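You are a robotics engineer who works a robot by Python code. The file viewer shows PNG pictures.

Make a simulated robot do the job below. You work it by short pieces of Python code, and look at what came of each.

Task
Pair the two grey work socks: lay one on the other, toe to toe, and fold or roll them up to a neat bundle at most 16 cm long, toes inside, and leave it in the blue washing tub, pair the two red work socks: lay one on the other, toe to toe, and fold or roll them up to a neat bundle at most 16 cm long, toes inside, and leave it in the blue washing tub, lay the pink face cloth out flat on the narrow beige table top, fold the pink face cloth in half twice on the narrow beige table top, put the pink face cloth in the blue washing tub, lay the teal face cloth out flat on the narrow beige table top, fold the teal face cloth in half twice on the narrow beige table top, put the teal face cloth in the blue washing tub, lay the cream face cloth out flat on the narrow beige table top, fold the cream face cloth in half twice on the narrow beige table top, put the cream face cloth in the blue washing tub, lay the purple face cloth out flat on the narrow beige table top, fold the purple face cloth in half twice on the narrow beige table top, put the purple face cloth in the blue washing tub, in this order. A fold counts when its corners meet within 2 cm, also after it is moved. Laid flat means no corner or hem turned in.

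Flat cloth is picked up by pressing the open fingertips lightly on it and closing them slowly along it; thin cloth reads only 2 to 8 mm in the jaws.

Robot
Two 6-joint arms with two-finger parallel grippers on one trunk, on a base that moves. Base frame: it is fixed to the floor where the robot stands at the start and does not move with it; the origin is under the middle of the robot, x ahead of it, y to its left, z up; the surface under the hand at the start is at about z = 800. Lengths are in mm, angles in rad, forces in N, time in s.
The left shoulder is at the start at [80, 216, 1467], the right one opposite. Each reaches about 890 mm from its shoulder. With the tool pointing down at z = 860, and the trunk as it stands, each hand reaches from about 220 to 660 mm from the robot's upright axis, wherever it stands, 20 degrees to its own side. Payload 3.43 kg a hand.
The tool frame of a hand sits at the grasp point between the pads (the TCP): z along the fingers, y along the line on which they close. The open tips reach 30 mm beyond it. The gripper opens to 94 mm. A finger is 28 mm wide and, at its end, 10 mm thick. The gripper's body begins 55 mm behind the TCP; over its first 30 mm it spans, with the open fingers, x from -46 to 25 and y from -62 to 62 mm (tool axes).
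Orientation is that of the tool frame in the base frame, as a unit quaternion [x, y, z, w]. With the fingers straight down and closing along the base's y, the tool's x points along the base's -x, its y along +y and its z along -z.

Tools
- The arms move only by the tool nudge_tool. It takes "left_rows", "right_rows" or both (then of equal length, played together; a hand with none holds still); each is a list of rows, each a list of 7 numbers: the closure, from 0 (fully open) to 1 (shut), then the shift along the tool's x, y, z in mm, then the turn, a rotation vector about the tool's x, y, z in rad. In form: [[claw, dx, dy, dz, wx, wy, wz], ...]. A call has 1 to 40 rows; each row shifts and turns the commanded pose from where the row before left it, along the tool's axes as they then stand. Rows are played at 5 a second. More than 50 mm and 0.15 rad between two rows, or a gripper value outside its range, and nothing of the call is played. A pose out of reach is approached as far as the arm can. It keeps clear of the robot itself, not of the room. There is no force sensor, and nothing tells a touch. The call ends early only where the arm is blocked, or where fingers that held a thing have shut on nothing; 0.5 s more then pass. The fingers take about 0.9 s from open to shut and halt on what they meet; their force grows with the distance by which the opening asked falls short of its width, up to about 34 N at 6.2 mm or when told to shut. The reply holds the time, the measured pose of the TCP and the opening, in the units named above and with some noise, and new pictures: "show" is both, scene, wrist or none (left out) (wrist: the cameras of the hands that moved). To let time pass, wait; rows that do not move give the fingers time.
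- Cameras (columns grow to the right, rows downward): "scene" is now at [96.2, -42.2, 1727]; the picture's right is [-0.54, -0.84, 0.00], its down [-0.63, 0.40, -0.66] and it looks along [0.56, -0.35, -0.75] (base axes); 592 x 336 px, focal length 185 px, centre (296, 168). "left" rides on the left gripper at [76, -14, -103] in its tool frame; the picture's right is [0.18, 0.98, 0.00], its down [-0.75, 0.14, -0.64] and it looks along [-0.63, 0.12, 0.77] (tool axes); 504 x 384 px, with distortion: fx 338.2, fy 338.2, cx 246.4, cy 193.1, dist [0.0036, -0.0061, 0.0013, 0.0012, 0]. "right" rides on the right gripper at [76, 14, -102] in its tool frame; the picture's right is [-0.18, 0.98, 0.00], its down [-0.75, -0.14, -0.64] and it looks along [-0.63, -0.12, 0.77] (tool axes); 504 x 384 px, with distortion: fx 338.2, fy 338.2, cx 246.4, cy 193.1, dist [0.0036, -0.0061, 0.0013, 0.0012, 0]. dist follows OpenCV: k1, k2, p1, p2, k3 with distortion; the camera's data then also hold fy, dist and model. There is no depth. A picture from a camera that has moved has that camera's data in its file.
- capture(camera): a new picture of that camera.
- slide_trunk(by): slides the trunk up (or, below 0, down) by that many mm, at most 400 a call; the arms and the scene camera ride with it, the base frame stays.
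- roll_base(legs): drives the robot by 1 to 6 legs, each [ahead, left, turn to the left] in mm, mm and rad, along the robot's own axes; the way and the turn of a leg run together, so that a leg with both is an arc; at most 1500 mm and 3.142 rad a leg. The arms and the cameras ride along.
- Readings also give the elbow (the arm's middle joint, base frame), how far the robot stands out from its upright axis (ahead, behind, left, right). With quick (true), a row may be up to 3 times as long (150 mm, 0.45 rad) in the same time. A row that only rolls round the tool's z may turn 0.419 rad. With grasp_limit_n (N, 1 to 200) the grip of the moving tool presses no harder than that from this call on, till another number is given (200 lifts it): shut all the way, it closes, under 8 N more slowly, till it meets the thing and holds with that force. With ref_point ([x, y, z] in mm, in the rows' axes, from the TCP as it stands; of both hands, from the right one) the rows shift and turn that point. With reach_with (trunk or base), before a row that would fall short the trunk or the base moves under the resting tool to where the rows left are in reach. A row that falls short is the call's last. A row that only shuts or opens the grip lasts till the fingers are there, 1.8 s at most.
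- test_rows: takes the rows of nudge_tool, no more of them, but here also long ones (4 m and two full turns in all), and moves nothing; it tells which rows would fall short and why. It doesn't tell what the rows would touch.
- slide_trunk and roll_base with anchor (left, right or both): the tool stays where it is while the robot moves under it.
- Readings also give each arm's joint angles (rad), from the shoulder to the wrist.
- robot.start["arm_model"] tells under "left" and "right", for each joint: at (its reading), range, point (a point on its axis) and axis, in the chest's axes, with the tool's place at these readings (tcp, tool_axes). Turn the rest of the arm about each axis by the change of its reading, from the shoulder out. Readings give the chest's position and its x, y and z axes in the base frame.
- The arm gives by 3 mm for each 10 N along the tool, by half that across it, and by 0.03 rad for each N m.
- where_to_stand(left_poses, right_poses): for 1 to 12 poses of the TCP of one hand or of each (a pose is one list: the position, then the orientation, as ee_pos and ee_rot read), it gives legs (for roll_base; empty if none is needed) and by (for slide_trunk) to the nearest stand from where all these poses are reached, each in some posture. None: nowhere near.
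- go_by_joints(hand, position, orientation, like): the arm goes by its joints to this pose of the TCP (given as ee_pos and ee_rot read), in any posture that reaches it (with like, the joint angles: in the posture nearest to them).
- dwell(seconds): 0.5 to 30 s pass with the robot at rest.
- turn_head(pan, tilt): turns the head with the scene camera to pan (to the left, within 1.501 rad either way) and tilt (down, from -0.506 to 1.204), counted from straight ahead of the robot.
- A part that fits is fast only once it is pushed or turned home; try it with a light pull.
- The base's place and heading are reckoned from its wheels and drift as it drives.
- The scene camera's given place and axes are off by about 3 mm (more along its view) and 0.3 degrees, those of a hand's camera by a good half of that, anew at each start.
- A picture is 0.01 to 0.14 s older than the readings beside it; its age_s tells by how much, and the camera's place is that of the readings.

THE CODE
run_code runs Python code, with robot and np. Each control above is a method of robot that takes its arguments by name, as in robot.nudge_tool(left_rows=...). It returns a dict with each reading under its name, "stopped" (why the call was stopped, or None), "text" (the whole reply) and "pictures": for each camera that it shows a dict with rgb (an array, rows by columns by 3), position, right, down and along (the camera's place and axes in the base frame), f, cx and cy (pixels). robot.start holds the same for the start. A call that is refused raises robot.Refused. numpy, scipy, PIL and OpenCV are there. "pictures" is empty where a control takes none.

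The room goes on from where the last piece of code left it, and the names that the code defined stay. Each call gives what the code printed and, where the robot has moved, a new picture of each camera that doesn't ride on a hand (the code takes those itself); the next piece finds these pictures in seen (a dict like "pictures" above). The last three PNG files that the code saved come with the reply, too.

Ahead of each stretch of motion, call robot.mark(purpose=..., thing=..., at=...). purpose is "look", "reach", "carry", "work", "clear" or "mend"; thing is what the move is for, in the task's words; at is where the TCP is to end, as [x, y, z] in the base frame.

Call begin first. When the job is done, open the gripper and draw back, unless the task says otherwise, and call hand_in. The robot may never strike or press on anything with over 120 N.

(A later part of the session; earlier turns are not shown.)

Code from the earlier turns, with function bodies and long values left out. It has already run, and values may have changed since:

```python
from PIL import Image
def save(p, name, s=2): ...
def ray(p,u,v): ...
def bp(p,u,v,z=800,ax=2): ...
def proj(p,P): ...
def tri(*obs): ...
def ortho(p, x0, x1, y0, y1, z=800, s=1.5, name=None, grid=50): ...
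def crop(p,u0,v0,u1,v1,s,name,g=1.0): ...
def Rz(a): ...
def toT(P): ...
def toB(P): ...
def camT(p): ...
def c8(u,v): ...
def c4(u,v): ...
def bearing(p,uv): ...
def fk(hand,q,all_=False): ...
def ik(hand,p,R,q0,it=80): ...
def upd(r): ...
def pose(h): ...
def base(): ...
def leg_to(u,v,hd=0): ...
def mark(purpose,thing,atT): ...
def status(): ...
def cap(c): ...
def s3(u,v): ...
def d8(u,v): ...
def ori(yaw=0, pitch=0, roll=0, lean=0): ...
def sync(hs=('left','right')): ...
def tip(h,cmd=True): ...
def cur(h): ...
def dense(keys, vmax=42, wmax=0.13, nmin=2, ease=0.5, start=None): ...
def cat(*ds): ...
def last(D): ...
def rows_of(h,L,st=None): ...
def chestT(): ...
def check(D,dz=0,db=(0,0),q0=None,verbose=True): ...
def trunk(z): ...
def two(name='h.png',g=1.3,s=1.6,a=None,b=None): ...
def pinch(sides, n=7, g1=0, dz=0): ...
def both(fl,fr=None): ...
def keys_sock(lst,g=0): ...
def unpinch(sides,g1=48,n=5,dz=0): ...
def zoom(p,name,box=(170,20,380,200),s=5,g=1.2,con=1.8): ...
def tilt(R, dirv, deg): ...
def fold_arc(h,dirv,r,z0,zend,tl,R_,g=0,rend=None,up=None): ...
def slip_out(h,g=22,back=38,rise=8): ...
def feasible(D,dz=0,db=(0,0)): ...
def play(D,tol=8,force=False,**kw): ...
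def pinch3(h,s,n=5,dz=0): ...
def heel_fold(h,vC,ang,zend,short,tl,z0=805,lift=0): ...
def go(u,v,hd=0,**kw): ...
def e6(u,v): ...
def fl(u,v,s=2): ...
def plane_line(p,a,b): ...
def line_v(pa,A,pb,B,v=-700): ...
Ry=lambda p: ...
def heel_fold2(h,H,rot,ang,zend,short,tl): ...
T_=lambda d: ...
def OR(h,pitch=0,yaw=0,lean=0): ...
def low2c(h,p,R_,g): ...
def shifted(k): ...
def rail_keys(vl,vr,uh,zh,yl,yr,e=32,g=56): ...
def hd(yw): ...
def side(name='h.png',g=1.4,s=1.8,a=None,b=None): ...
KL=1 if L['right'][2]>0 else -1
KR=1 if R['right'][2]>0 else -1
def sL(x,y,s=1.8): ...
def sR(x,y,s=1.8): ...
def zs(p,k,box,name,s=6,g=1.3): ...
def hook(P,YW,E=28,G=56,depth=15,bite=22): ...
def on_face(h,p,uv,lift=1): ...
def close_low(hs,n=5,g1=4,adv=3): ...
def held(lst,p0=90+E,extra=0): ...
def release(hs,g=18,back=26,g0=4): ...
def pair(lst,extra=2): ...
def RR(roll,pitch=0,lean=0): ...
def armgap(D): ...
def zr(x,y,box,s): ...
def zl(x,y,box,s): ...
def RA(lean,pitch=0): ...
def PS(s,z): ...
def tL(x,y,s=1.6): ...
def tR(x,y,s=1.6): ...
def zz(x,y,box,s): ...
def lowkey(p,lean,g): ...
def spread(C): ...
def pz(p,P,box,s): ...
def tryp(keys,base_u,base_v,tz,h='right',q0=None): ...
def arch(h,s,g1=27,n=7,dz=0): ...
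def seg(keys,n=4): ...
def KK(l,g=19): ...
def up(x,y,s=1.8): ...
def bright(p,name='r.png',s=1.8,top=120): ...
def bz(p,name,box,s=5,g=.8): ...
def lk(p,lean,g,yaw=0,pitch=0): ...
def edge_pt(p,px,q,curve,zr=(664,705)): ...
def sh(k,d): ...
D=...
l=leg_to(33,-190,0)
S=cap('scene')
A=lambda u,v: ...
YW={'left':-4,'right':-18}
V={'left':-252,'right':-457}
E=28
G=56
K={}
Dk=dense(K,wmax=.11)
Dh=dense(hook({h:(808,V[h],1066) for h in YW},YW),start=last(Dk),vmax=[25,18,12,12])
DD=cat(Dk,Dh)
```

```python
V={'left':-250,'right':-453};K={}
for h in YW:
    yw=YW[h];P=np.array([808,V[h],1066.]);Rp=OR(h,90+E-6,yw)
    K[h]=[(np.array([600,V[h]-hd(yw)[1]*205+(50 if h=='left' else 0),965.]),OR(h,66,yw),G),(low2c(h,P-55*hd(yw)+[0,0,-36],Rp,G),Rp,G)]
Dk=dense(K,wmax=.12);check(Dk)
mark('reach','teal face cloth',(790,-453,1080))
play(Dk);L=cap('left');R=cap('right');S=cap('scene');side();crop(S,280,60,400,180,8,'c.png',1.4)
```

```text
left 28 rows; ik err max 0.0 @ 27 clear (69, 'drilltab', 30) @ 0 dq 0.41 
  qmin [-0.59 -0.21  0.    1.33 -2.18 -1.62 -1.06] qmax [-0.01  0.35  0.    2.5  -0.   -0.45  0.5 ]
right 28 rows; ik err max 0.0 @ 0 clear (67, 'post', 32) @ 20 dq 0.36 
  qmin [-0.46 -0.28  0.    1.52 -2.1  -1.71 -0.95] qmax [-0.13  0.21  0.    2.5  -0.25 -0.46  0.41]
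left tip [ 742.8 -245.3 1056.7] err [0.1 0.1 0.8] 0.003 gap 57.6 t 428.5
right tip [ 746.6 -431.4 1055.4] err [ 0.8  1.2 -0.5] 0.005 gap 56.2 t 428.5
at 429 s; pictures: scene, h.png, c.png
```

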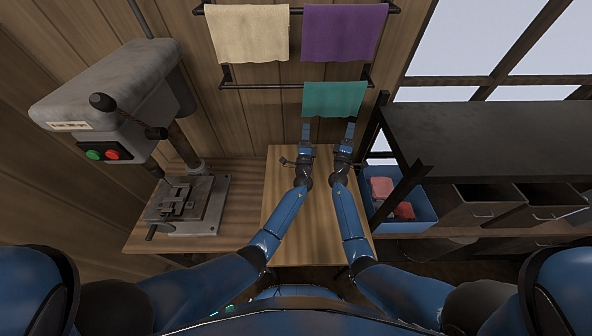

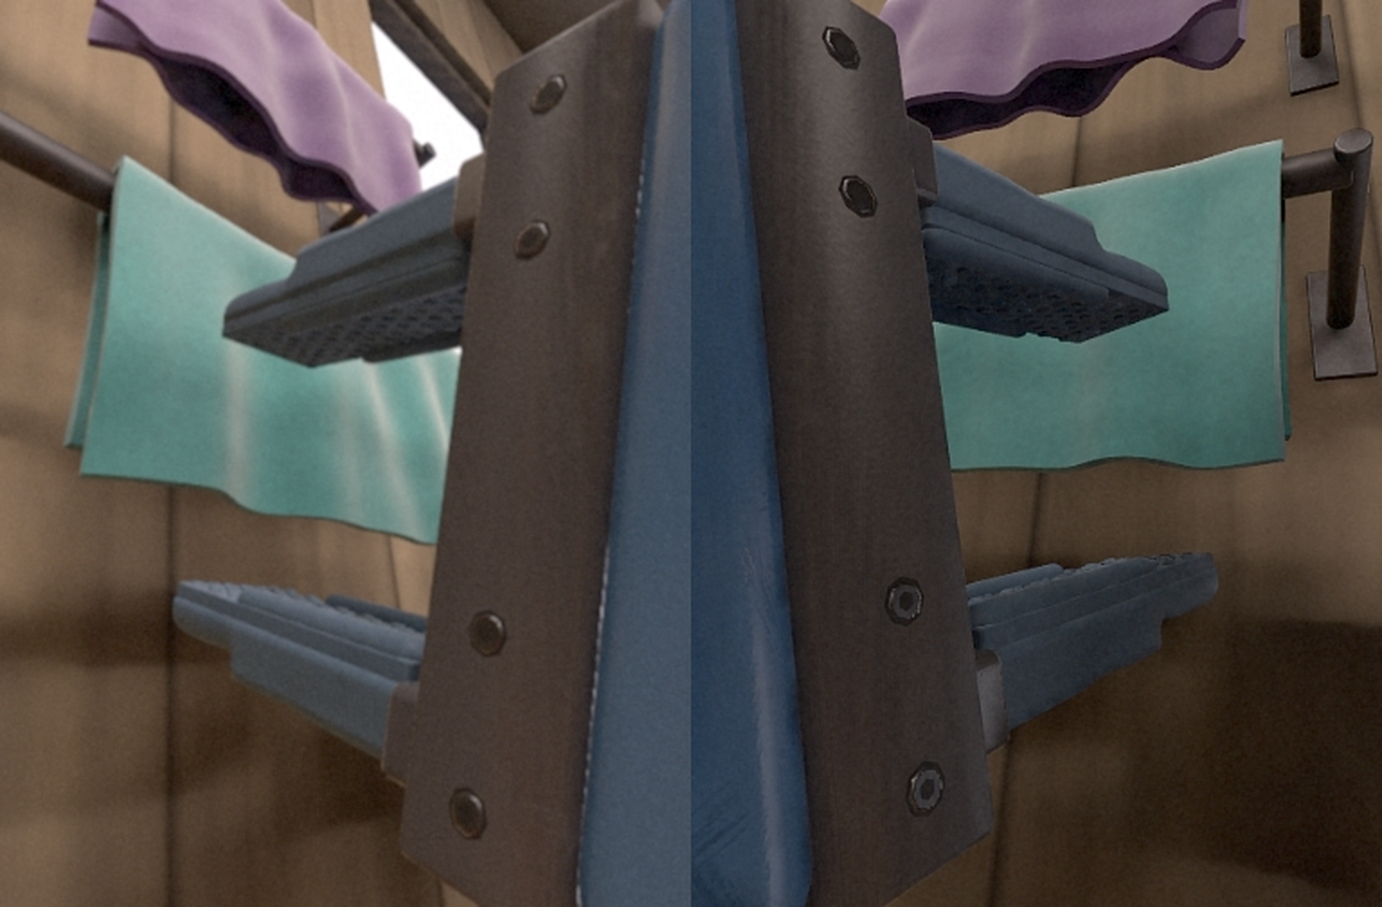

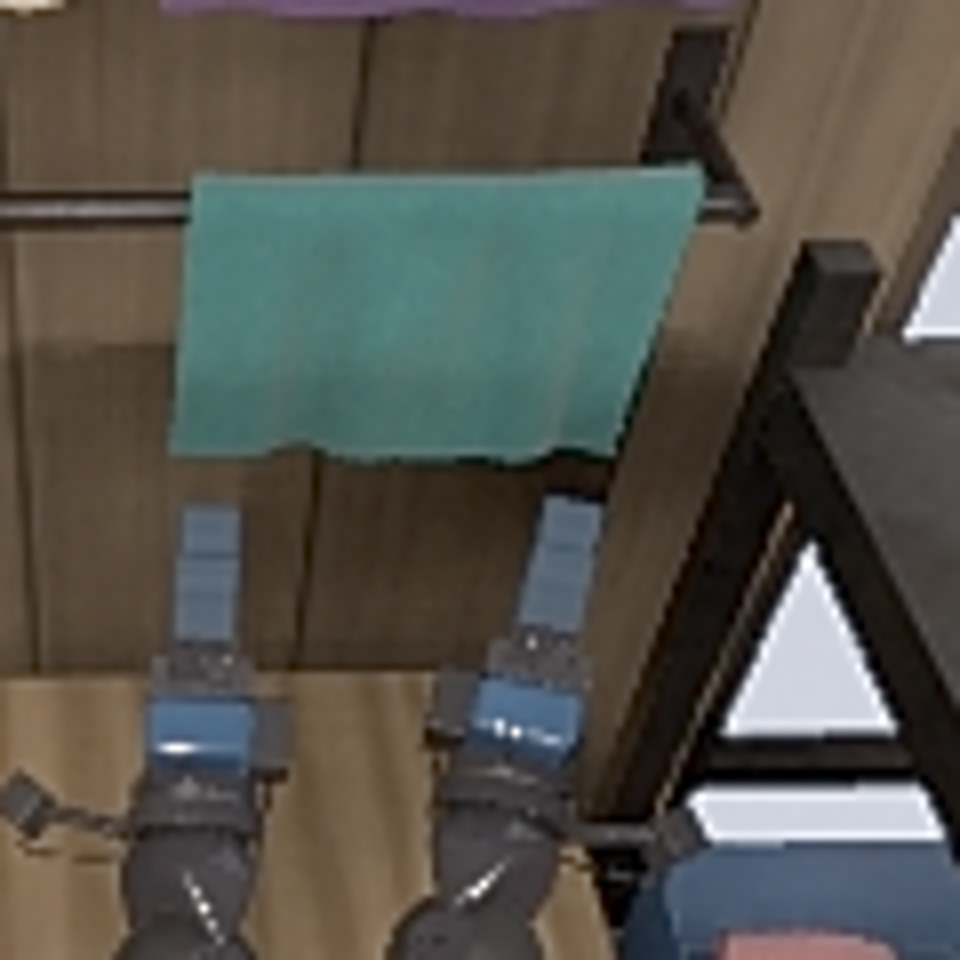

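```python
A=lambda u,v:(280+(u+.5)/8-.5,60+(v+.5)/8-.5)
print('BL',tri((L,*sL(81,472)),(S,*A(169,453))))
print('BR',tri((R,*sR(1284,458)),(S,*A(613,453))))
for v in (-229,-233,-237): print('back L',v,bp(L,*sL(65,445),v,1).round())
for v in (-466,-470,-474): print('back R',v,bp(R,*sR(1291,437),v,1).round())
print('hem pts L',[bp(L,*sL(*q),1067).round() for q in((81,472),(150,482),(220,490),(245,508))])
print('hem pts R',[bp(R,*sR(*q),1067).round() for q in((1284,458),(1210,467),(1125,457),(1050,468))])
print('S hem',[bp(S,*A(*q),1067).round() for q in((169,453),(250,455),(305,443),(360,460),(510,462),(560,449),(613,453))])
print('purple BL',tri((L,*sL(88,40)),(S,*(230+(351+.5)/5-.5,(304+.5)/5-.5))))
print('purple BR',tri((R,*sR(1243,42)),(S,*(230+(707+.5)/5-.5,(303+.5)/5-.5))))
zs(R,KR,(180,0,384,120),'z.png',6,1.6);zs(L,KL,(0,0,260,130),'z2.png',5,1.6)
La_,Ra_,Sa_=L,R,S
```

```text
BL (array([ 800.79712591, -228.37719513, 1073.31634026]), [array([-0.5,  1.4]), array([-0.2, -0.1])])
BR (array([ 799.83480422, -465.07732024, 1072.70889049]), [array([-0.7, -1.7]), array([-0.3,  0. ])])
back L -229 [ 819. -229. 1090.]
back L -233 [ 830. -233. 1096.]
back L -237 [ 841. -237. 1102.]
back R -466 [ 853. -466. 1104.]
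back R -470 [ 460. -470.  924.]
back R -474 [  67. -474.  744.]
hem pts L [array([ 787., -222., 1067.]), array([ 784., -241., 1067.]), array([ 780., -263., 1067.]), array([ 790., -279., 1067.])]
hem pts R [array([ 787., -464., 1067.]), array([ 792., -443., 1067.]), array([ 780., -419., 1067.]), array([ 786., -392., 1067.])]
S hem [array([ 809., -229., 1067.]), array([ 807., -273., 1067.]), array([ 818., -303., 1067.]), array([ 802., -332., 1067.]), array([ 800., -412., 1067.]), array([ 812., -441., 1067.]), array([ 808., -469., 1067.])]
purple BL (array([ 814.73592376, -222.42051422, 1288.76555562]), [array([ 0.4, -0.4]), array([0.1, 0. ])])
purple BR (array([ 809.40664522, -459.15747727, 1290.81714933]), [array([-2.5, -3.4]), array([-1. ,  0.1])])
at 429 s; pictures: z.png, z2.png
```

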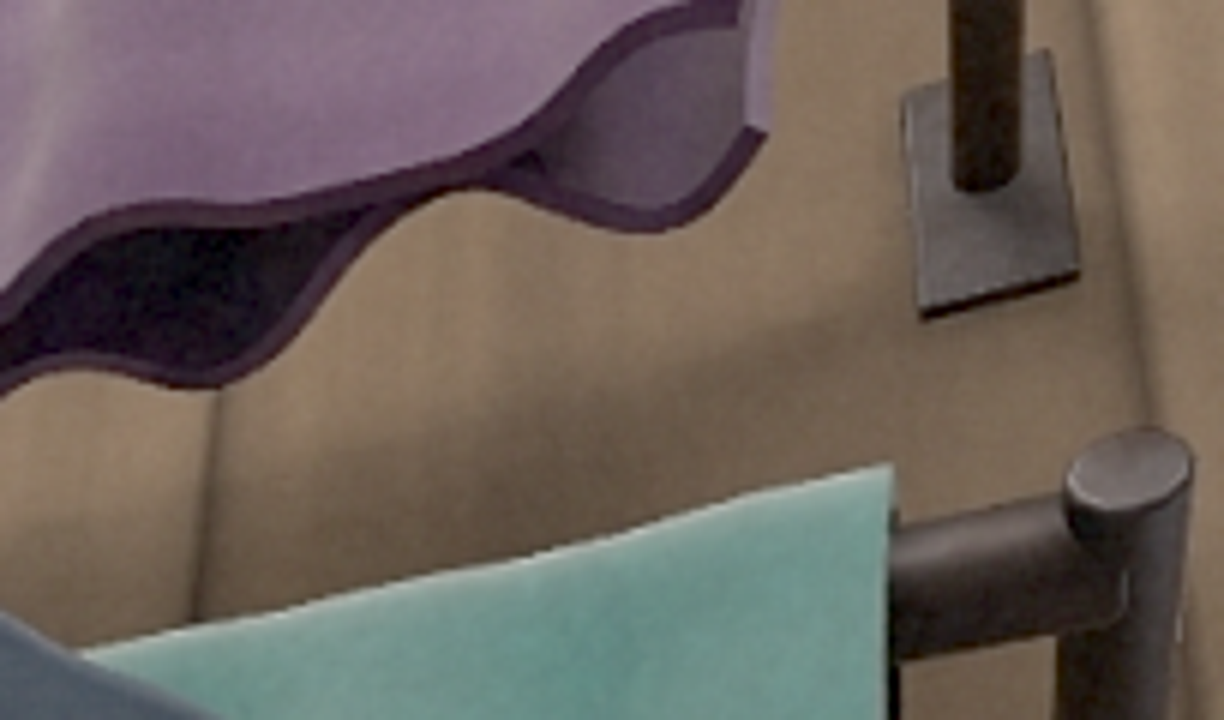

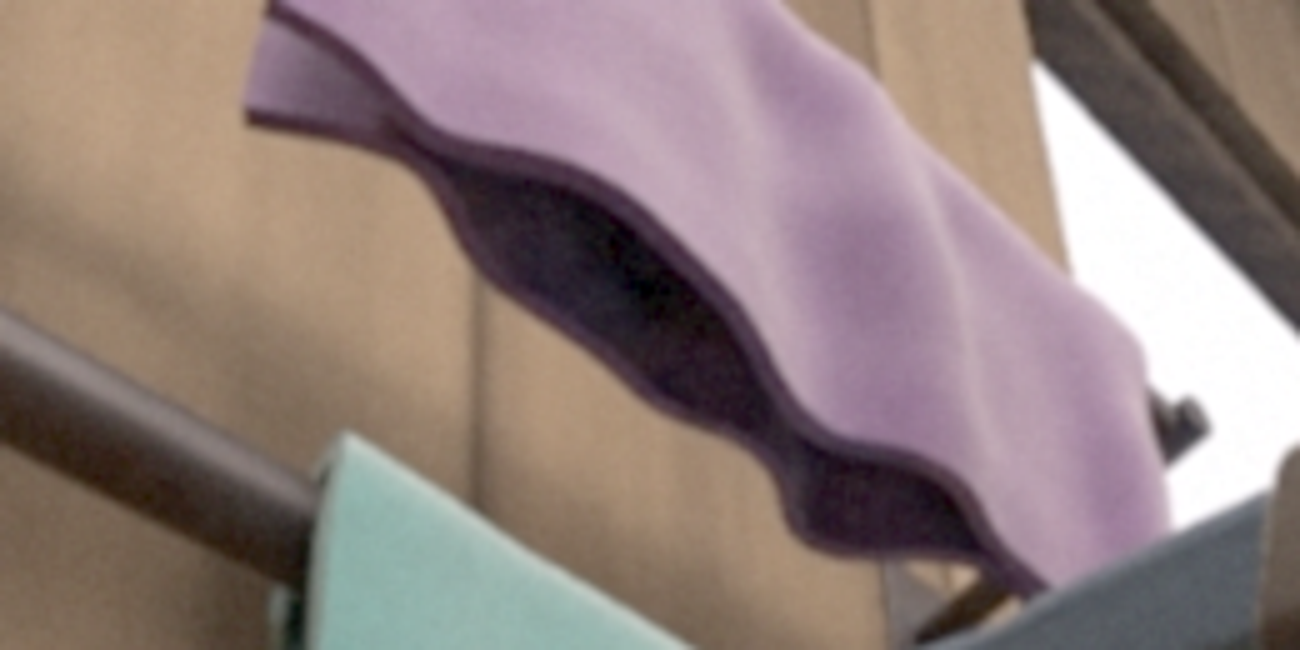

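```python
P={'left':(799,-247,1073),'right':(802,-448,1073)}
D=dense(hook(P,YW),vmax=[25,18,12,12])
D=cat(D,dense({h:[(last(D)[h][0]+(-30,0,-4),last(D)[h][1],G)] for h in YW},vmax=12,start=last(D)))
check(D);play(D)
L=cap('left');R=cap('right');S=cap('scene');side();crop(S,280,60,400,180,8,'c.png',1.4)
```

```text
left 12 rows; ik err max 0.0 @ 8 clear (86, 'rail lo', 39) @ 6 dq 0.15 
  qmin [-0.51  0.38  0.    1.04 -2.5  -0.61  0.54] qmax [-0.46  0.55  0.    1.36 -2.26 -0.51  0.82]
right 12 rows; ik err max 0.0 @ 8 clear (63, 'post2', 39) @ 3 dq 0.16 
  qmin [-0.12  0.25  0.    1.27 -2.42 -0.54  0.47] qmax [-0.08  0.41  0.    1.55 -2.19 -0.45  0.73]
left tip [ 753.1 -245.3 1116. ] err [0.2 0.5 0.3] 0.005 gap 57.6 t 431.4
right tip [ 757.7 -441.5 1115.4] err [ 1.   1.4 -0.2] 0.005 gap 56.2 t 431.4
at 431 s; pictures: scene, h.png, c.png
```

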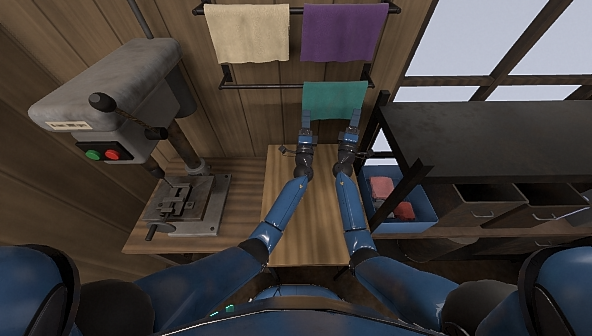

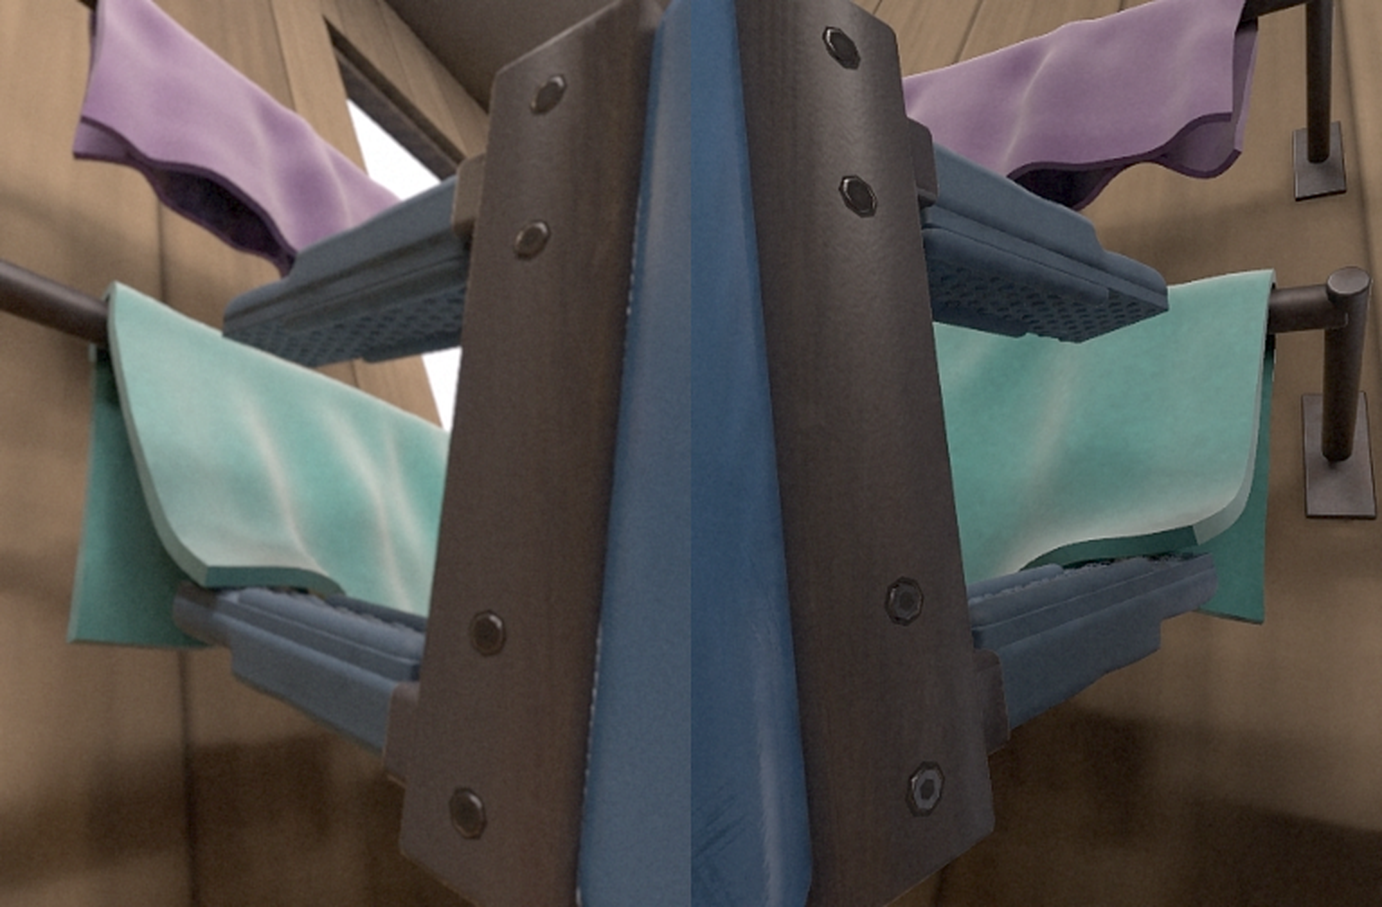

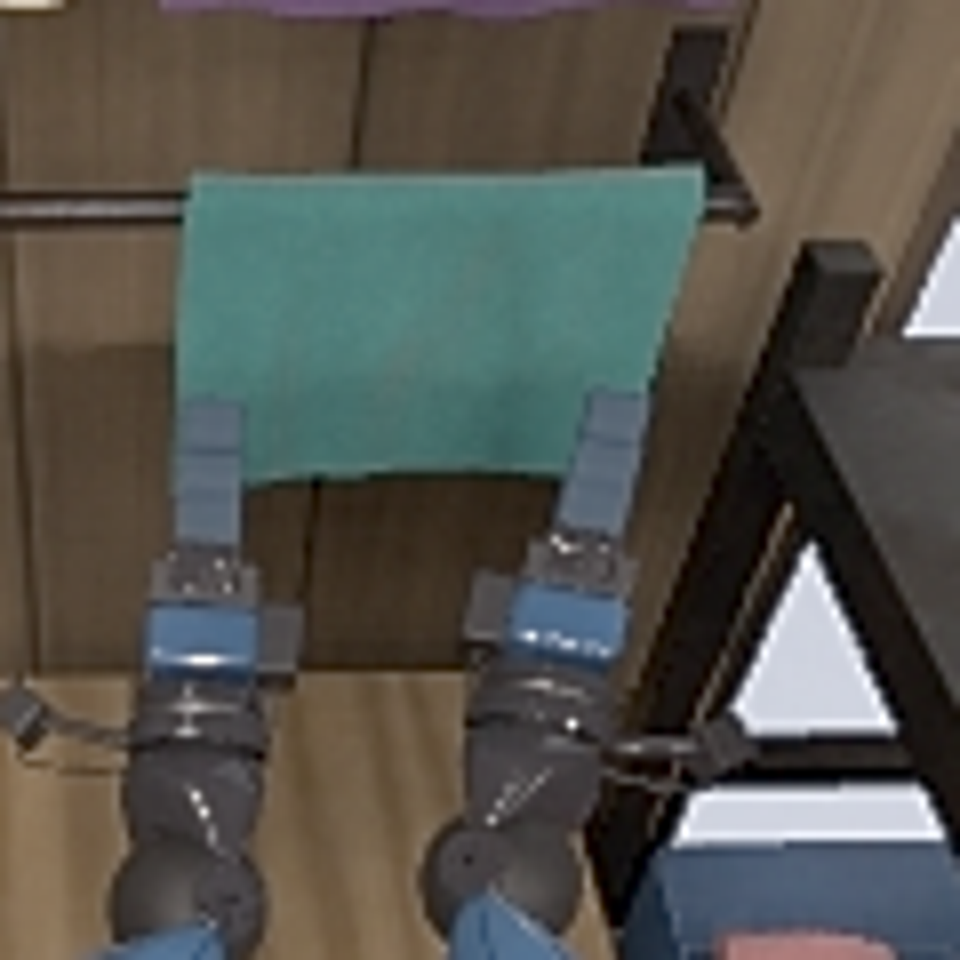

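```python
print([bp(Sa_,*A(*q),808,0).round() for q in((194,176),(701,166))])
play(close_low(YW));L=cap('left');R=cap('right');side()
G0={h:cur(h) for h in YW};mid0=(G0['left'][0]+G0['right'][0])/2;span=np.linalg.norm(G0['left'][0]-G0['right'][0]);v0=mid0[1];print(span,v0)
vc=-205
D1=dense(held([(690,v0+3,1100,106),(620,v0+15,1108,88),(572,v0+35,1112,70),(610,-255,1112,60),(690,vc,1100,54)],extra=4),vmax=30,wmax=.09);check(D1);print(armgap(D1))
print(robot.test_rows(left_rows=rows_of('left',D1['left'])[0],right_rows=rows_of('right',D1['right'])[0])['text'])
D2=dense(held([(678,vc,1066,52),(645,vc,1040,50),(560,vc,958,47),(470,vc,868,44),(428,vc,827,42),(408,vc,814,42)],extra=12),vmax=[30,30,36,36,30,18],start=last(D1));DD=cat(D1,D2);check(DD);print(armgap(DD))
```

```text
[array([ 808., -238., 1219.]), array([ 808., -470., 1223.])]
left tip [ 768.  -246.4 1094.4] err [0.3 0.4 0.3] 0.005 gap 2.9 t 433.3
right tip [ 771.6 -446.2 1093.8] err [ 0.7  1.3 -0.3] 0.006 gap 3.2 t 433.3
200.71465691628669 -347.2556721086736
left 17 rows; ik err max 0.0 @ 7 clear (114, 'table', 7) @ 2 dq 0.34 
  qmin [-0.72  0.13  0.    1.33 -2.25 -1.67 -1.4 ] qmax [-0.24  0.46  0.    2.37 -0.14 -0.47  0.54]
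right 17 rows; ik err max 0.0 @ 7 clear (24, 'post', 32) @ 6 dq 0.41 
  qmin [-0.43 -0.05  0.    1.54 -2.2  -1.68 -1.54] qmax [-0.09  0.51  0.    2.52 -0.55 -0.38  0.48]
(58, 0)
every row is in reach
left 31 rows; ik err max 0.0 @ 7 clear (32, 'table', 26) @ 30 dq 0.34 
  qmin [-0.72 -0.53  0.    1.33 -2.25 -1.67 -1.4 ] qmax [-0.24  0.46  0.    2.37 -0.13 -0.47  0.54]
right 31 rows; ik err max 0.0 @ 7 clear (18, 'table', 24) @ 30 dq 0.41 
  qmin [-0.89 -0.36  0.    1.54 -2.2  -1.68 -1.54] qmax [-0.09  0.51  0.    2.52 -0.55 -0.38  0.48]
(58, 0)
at 433 s; pictures: scene, h.png
```

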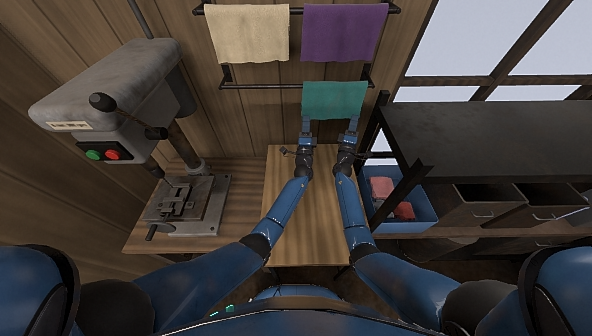

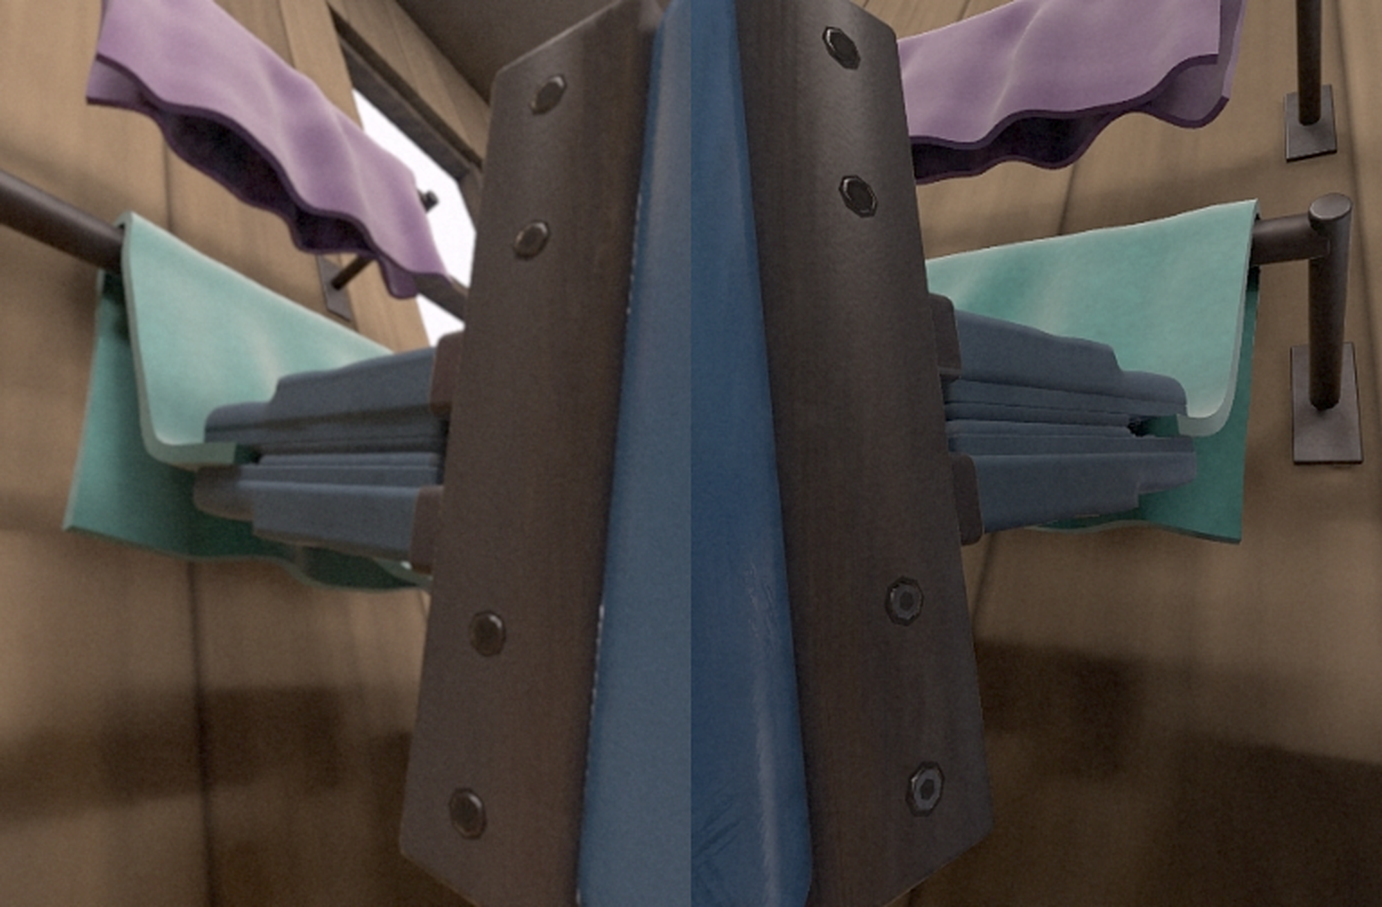

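```python
D1=dense(held([(690,v0+10,1100,106),(620,v0+30,1108,88),(574,v0+52,1112,70),(610,-250,1112,60),(690,vc,1100,54)],extra=4),vmax=30,wmax=.09);check(D1)
mark('carry','teal face cloth',(400,-310,835))
play(D1);L=cap('left');R=cap('right');S=cap('scene');side();crop(S,230,80,400,260,5,'c.png',1.3)
```

```text
left 16 rows; ik err max 0.0 @ 11 clear (113, 'table', 7) @ 11 dq 0.35 
  qmin [-0.68  0.11  0.    1.34 -2.24 -1.67 -1.4 ] qmax [-0.24  0.46  0.    2.39 -0.14 -0.47  0.54]
right 16 rows; ik err max 0.0 @ 11 clear (38, 'post', 32) @ 5 dq 0.41 
  qmin [-0.44 -0.04  0.    1.54 -2.19 -1.68 -1.53] qmax [-0.09  0.51  0.    2.5  -0.61 -0.39  0.47]
left tip [ 690.1 -102.  1100.8] err [0.1 0.7 0.8] 0.003 gap 2.9 t 437.0
right tip [ 690.2 -305.8 1100.4] err [0.2 1.5 0.3] 0.003 gap 2.9 t 437.0
at 437 s; pictures: scene, h.png, c.png
```

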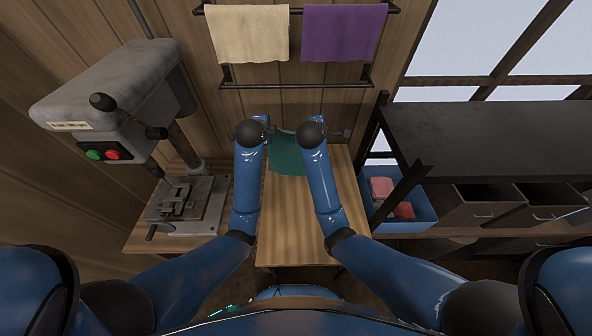

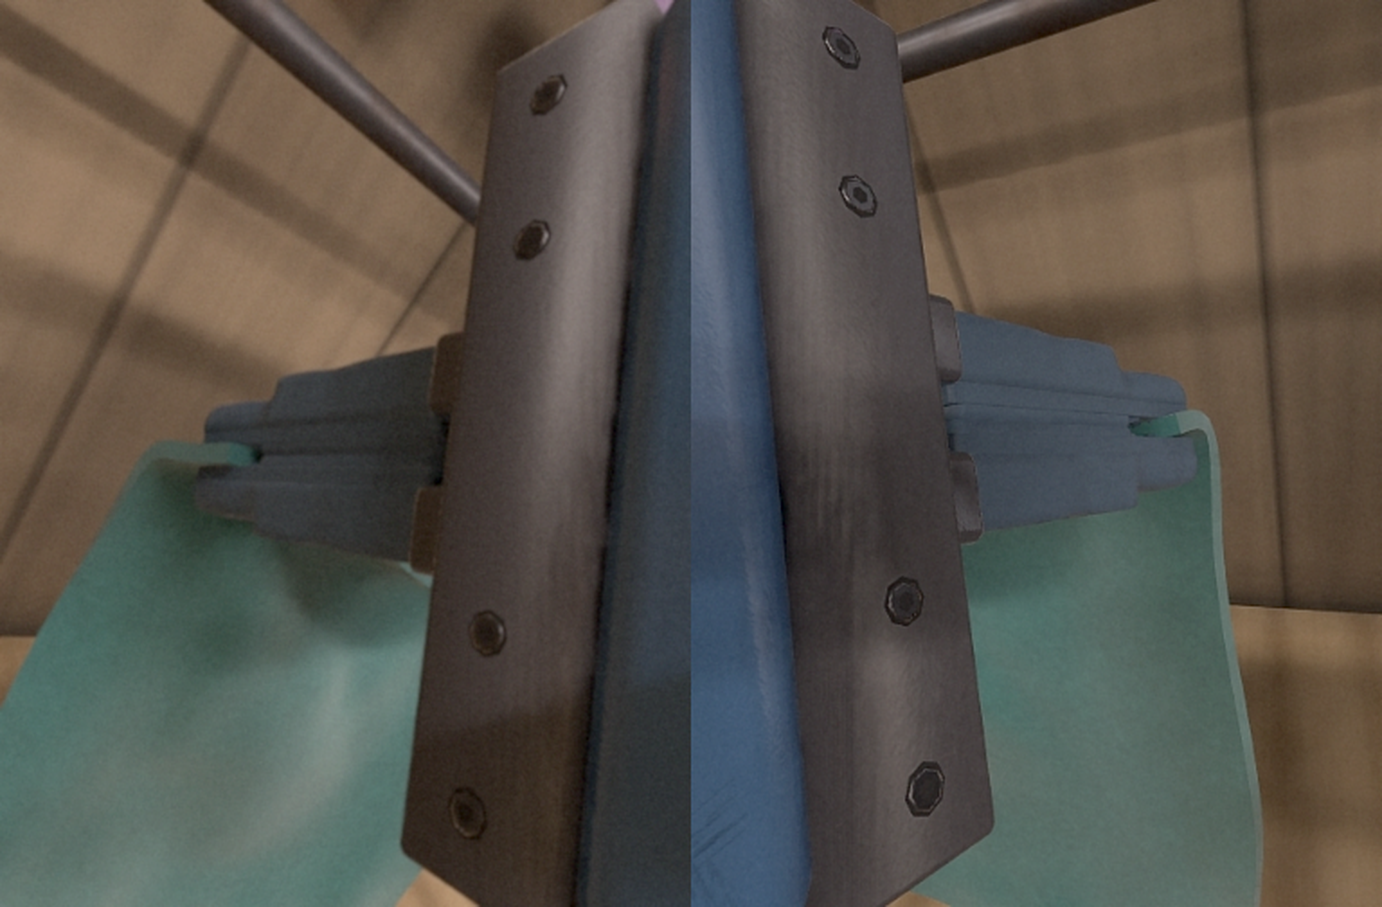

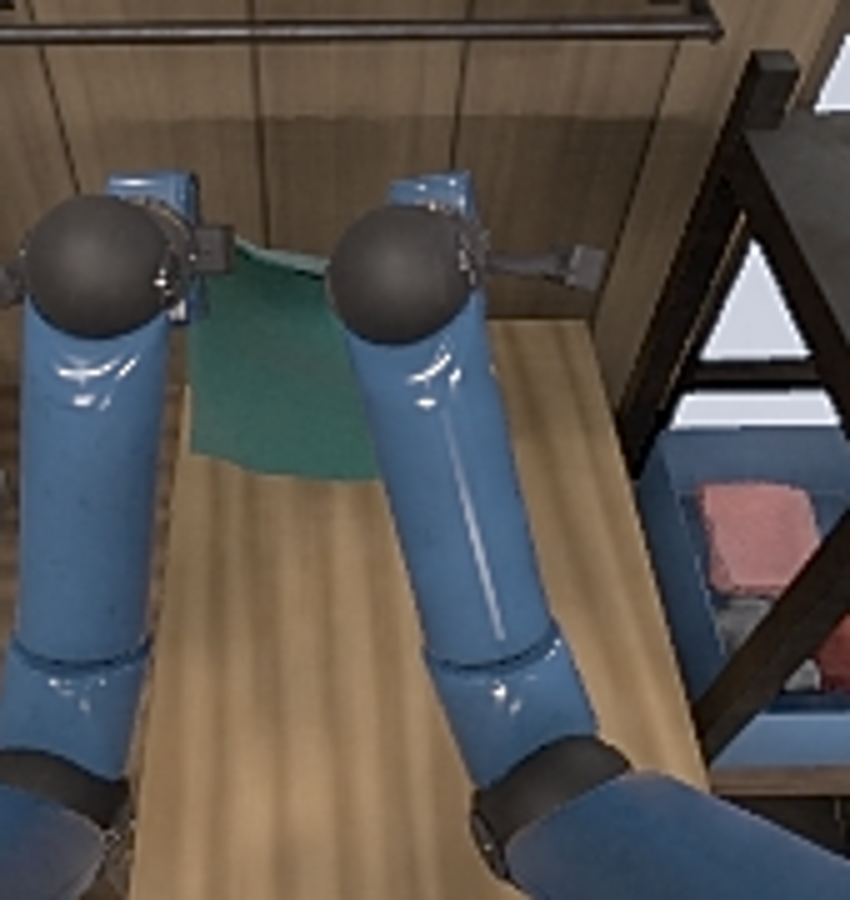

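```python
A=lambda u,v:(230+(u+.5)/5-.5,80+(v+.5)/5-.5)
for z in (820,835,850): print(z,bp(S,*A(192,452),z).round(),bp(S,*A(350,478),z).round())
print(bp(L,*sL(420,872),835).round(),bp(R,*sR(918,888),835).round())
S=cap('scene');crop(S,250,110,330,190,10,'c.png',1.3)
```

```text
820 [707. -68. 820.] [ 674. -226.  820.]
835 [695. -71. 835.] [ 663. -226.  835.]
850 [683. -74. 850.] [ 652. -226.  850.]
[ 670. -399.  835.] [ 665. -146.  835.]
at 440 s; pictures: c.png
```

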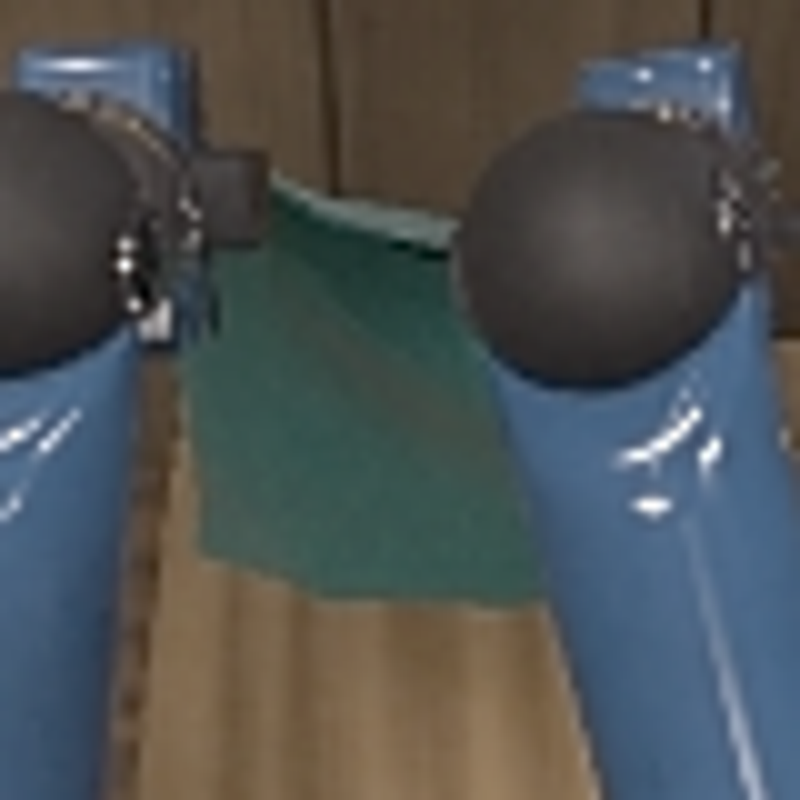

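```python
vc=-212
D2=dense(held([(678,vc,1066,52),(645,vc,1040,50),(560,vc,958,47),(470,vc,868,44),(428,vc,827,42),(408,vc,814,42)],extra=13),vmax=[30,30,36,36,30,18]);check(D2)
play(D2);L=cap('left');R=cap('right');S=cap('scene');side();ortho(S,330,760,-420,-20,804,2.4,'o.png')
```

```text
left 14 rows; ik err max 0.0 @ 5 clear (32, 'table', 26) @ 13 dq 0.1 
  qmin [-0.62 -0.52  0.    2.09 -0.39 -1.61 -1.39] qmax [-0.25  0.44  0.    2.33 -0.14 -1.12 -0.88]
right 14 rows; ik err max 0.0 @ 8 clear (18, 'table', 24) @ 13 dq 0.09 
  qmin [-0.87 -0.38  0.    1.98 -0.75 -1.64 -1.47] qmax [-0.41  0.48  0.    2.21 -0.59 -1.5  -0.8 ]
left tip [ 408.4 -105.1  814.6] err [ 0.3 -0.   0.6] 0.004 gap 2.9 t 444.0
right tip [ 408.5 -317.8  813.6] err [ 0.5  1.1 -0.4] 0.004 gap 2.9 t 444.0
at 444 s; pictures: scene, h.png, o.png
```

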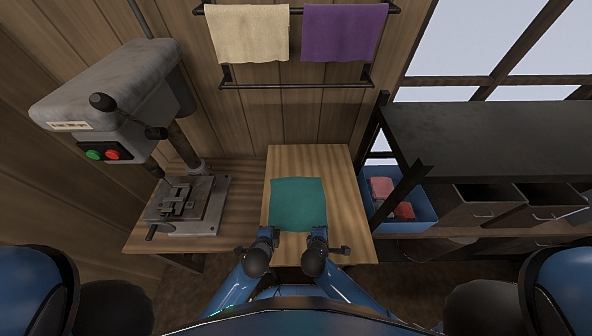

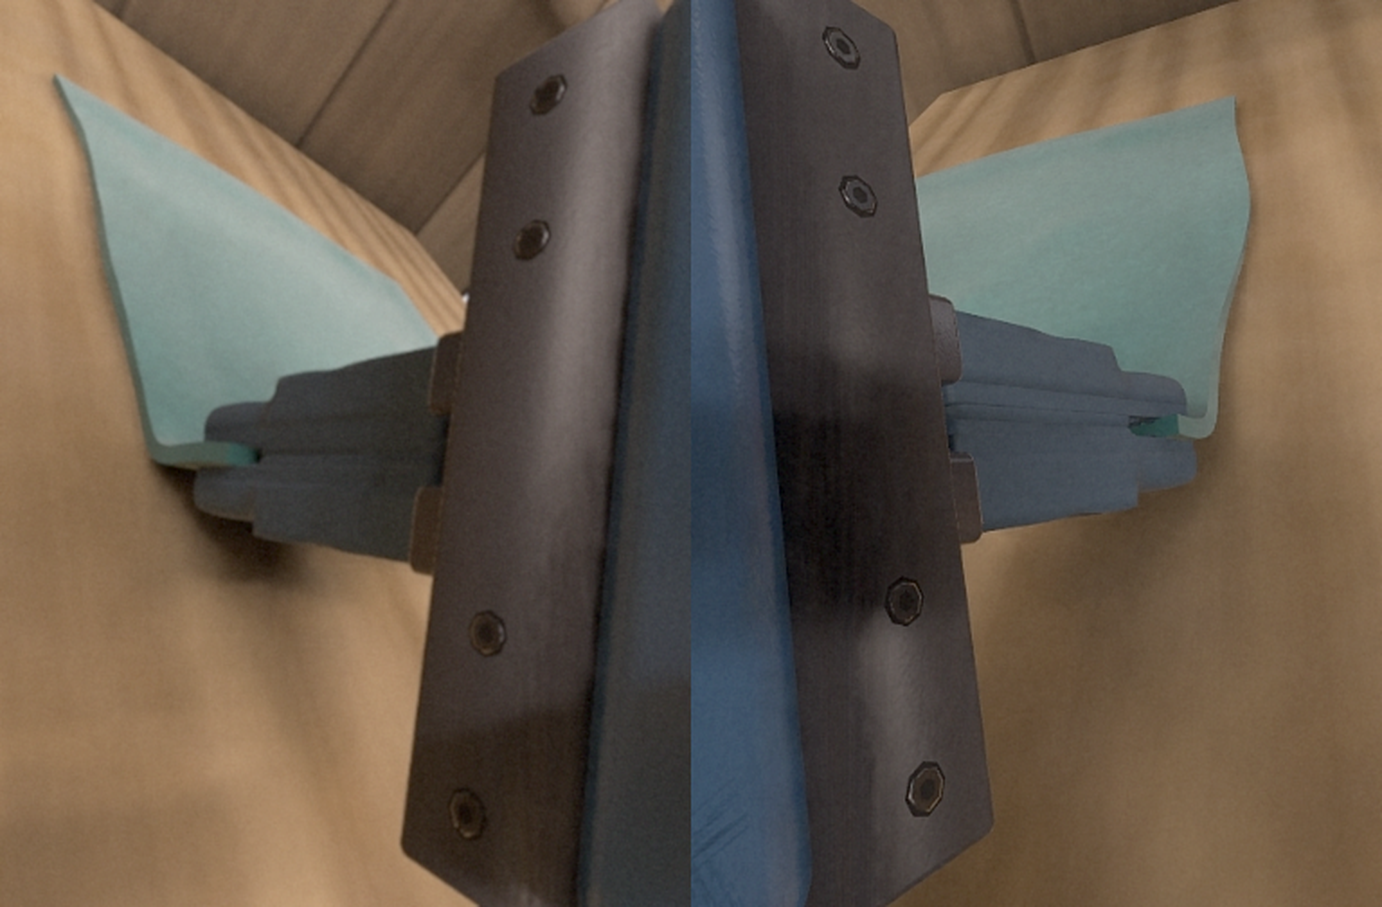

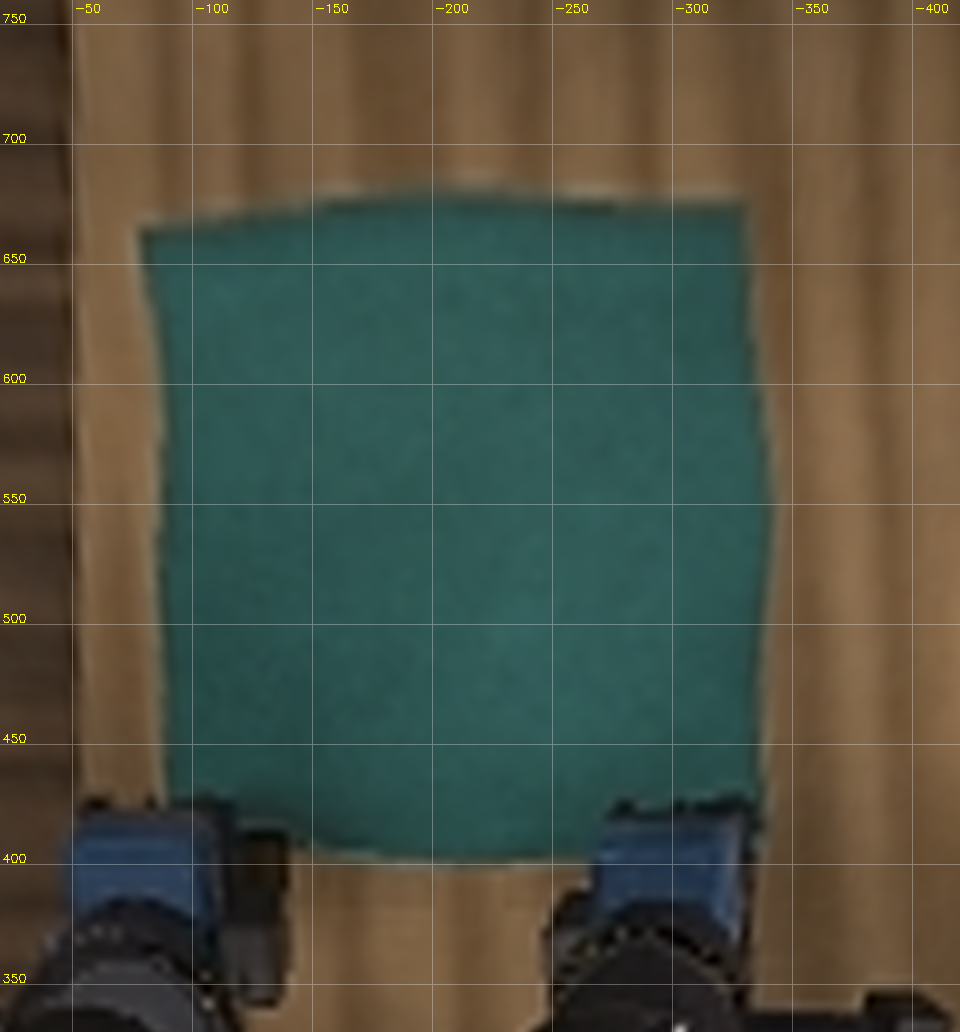

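```python
mark('clear','teal face cloth',(370,-310,940))
D=release(YW);check(D);play(D)
trunk(1390)
L=cap('left');R=cap('right');S=cap('scene');side();ortho(S,330,760,-420,-20,804,2.4,'o.png')
Image.fromarray(np.hstack([ortho(L,360,720,-230,-50,804,2.6),ortho(R,360,720,-390,-210,804,2.6)])).save('o2.png')
```

```text
left 5 rows; ik err max 0.0 @ 0 clear (34, 'table', 26) @ 0 dq 0.04 
  qmin [-0.69 -0.57  0.    2.28 -0.43 -1.17 -0.91] qmax [-0.61 -0.51  0.    2.35 -0.37 -1.13 -0.82]
right 5 rows; ik err max 0.0 @ 2 clear (20, 'table', 24) @ 0 dq 0.05 
  qmin [-0.97 -0.38  0.    2.16 -0.77 -1.6  -0.82] qmax [-0.85 -0.36  0.    2.2  -0.74 -1.5  -0.76]
left tip [ 387.8 -102.3  829. ] err [0.4 0.1 0.3] 0.005 gap 18.0 t 445.4
right tip [ 389.1 -306.8  828.4] err [-0.1  1.1 -0.2] 0.004 gap 17.6 t 445.4
at 447 s; pictures: scene, h.png, o.png, o2.png
```

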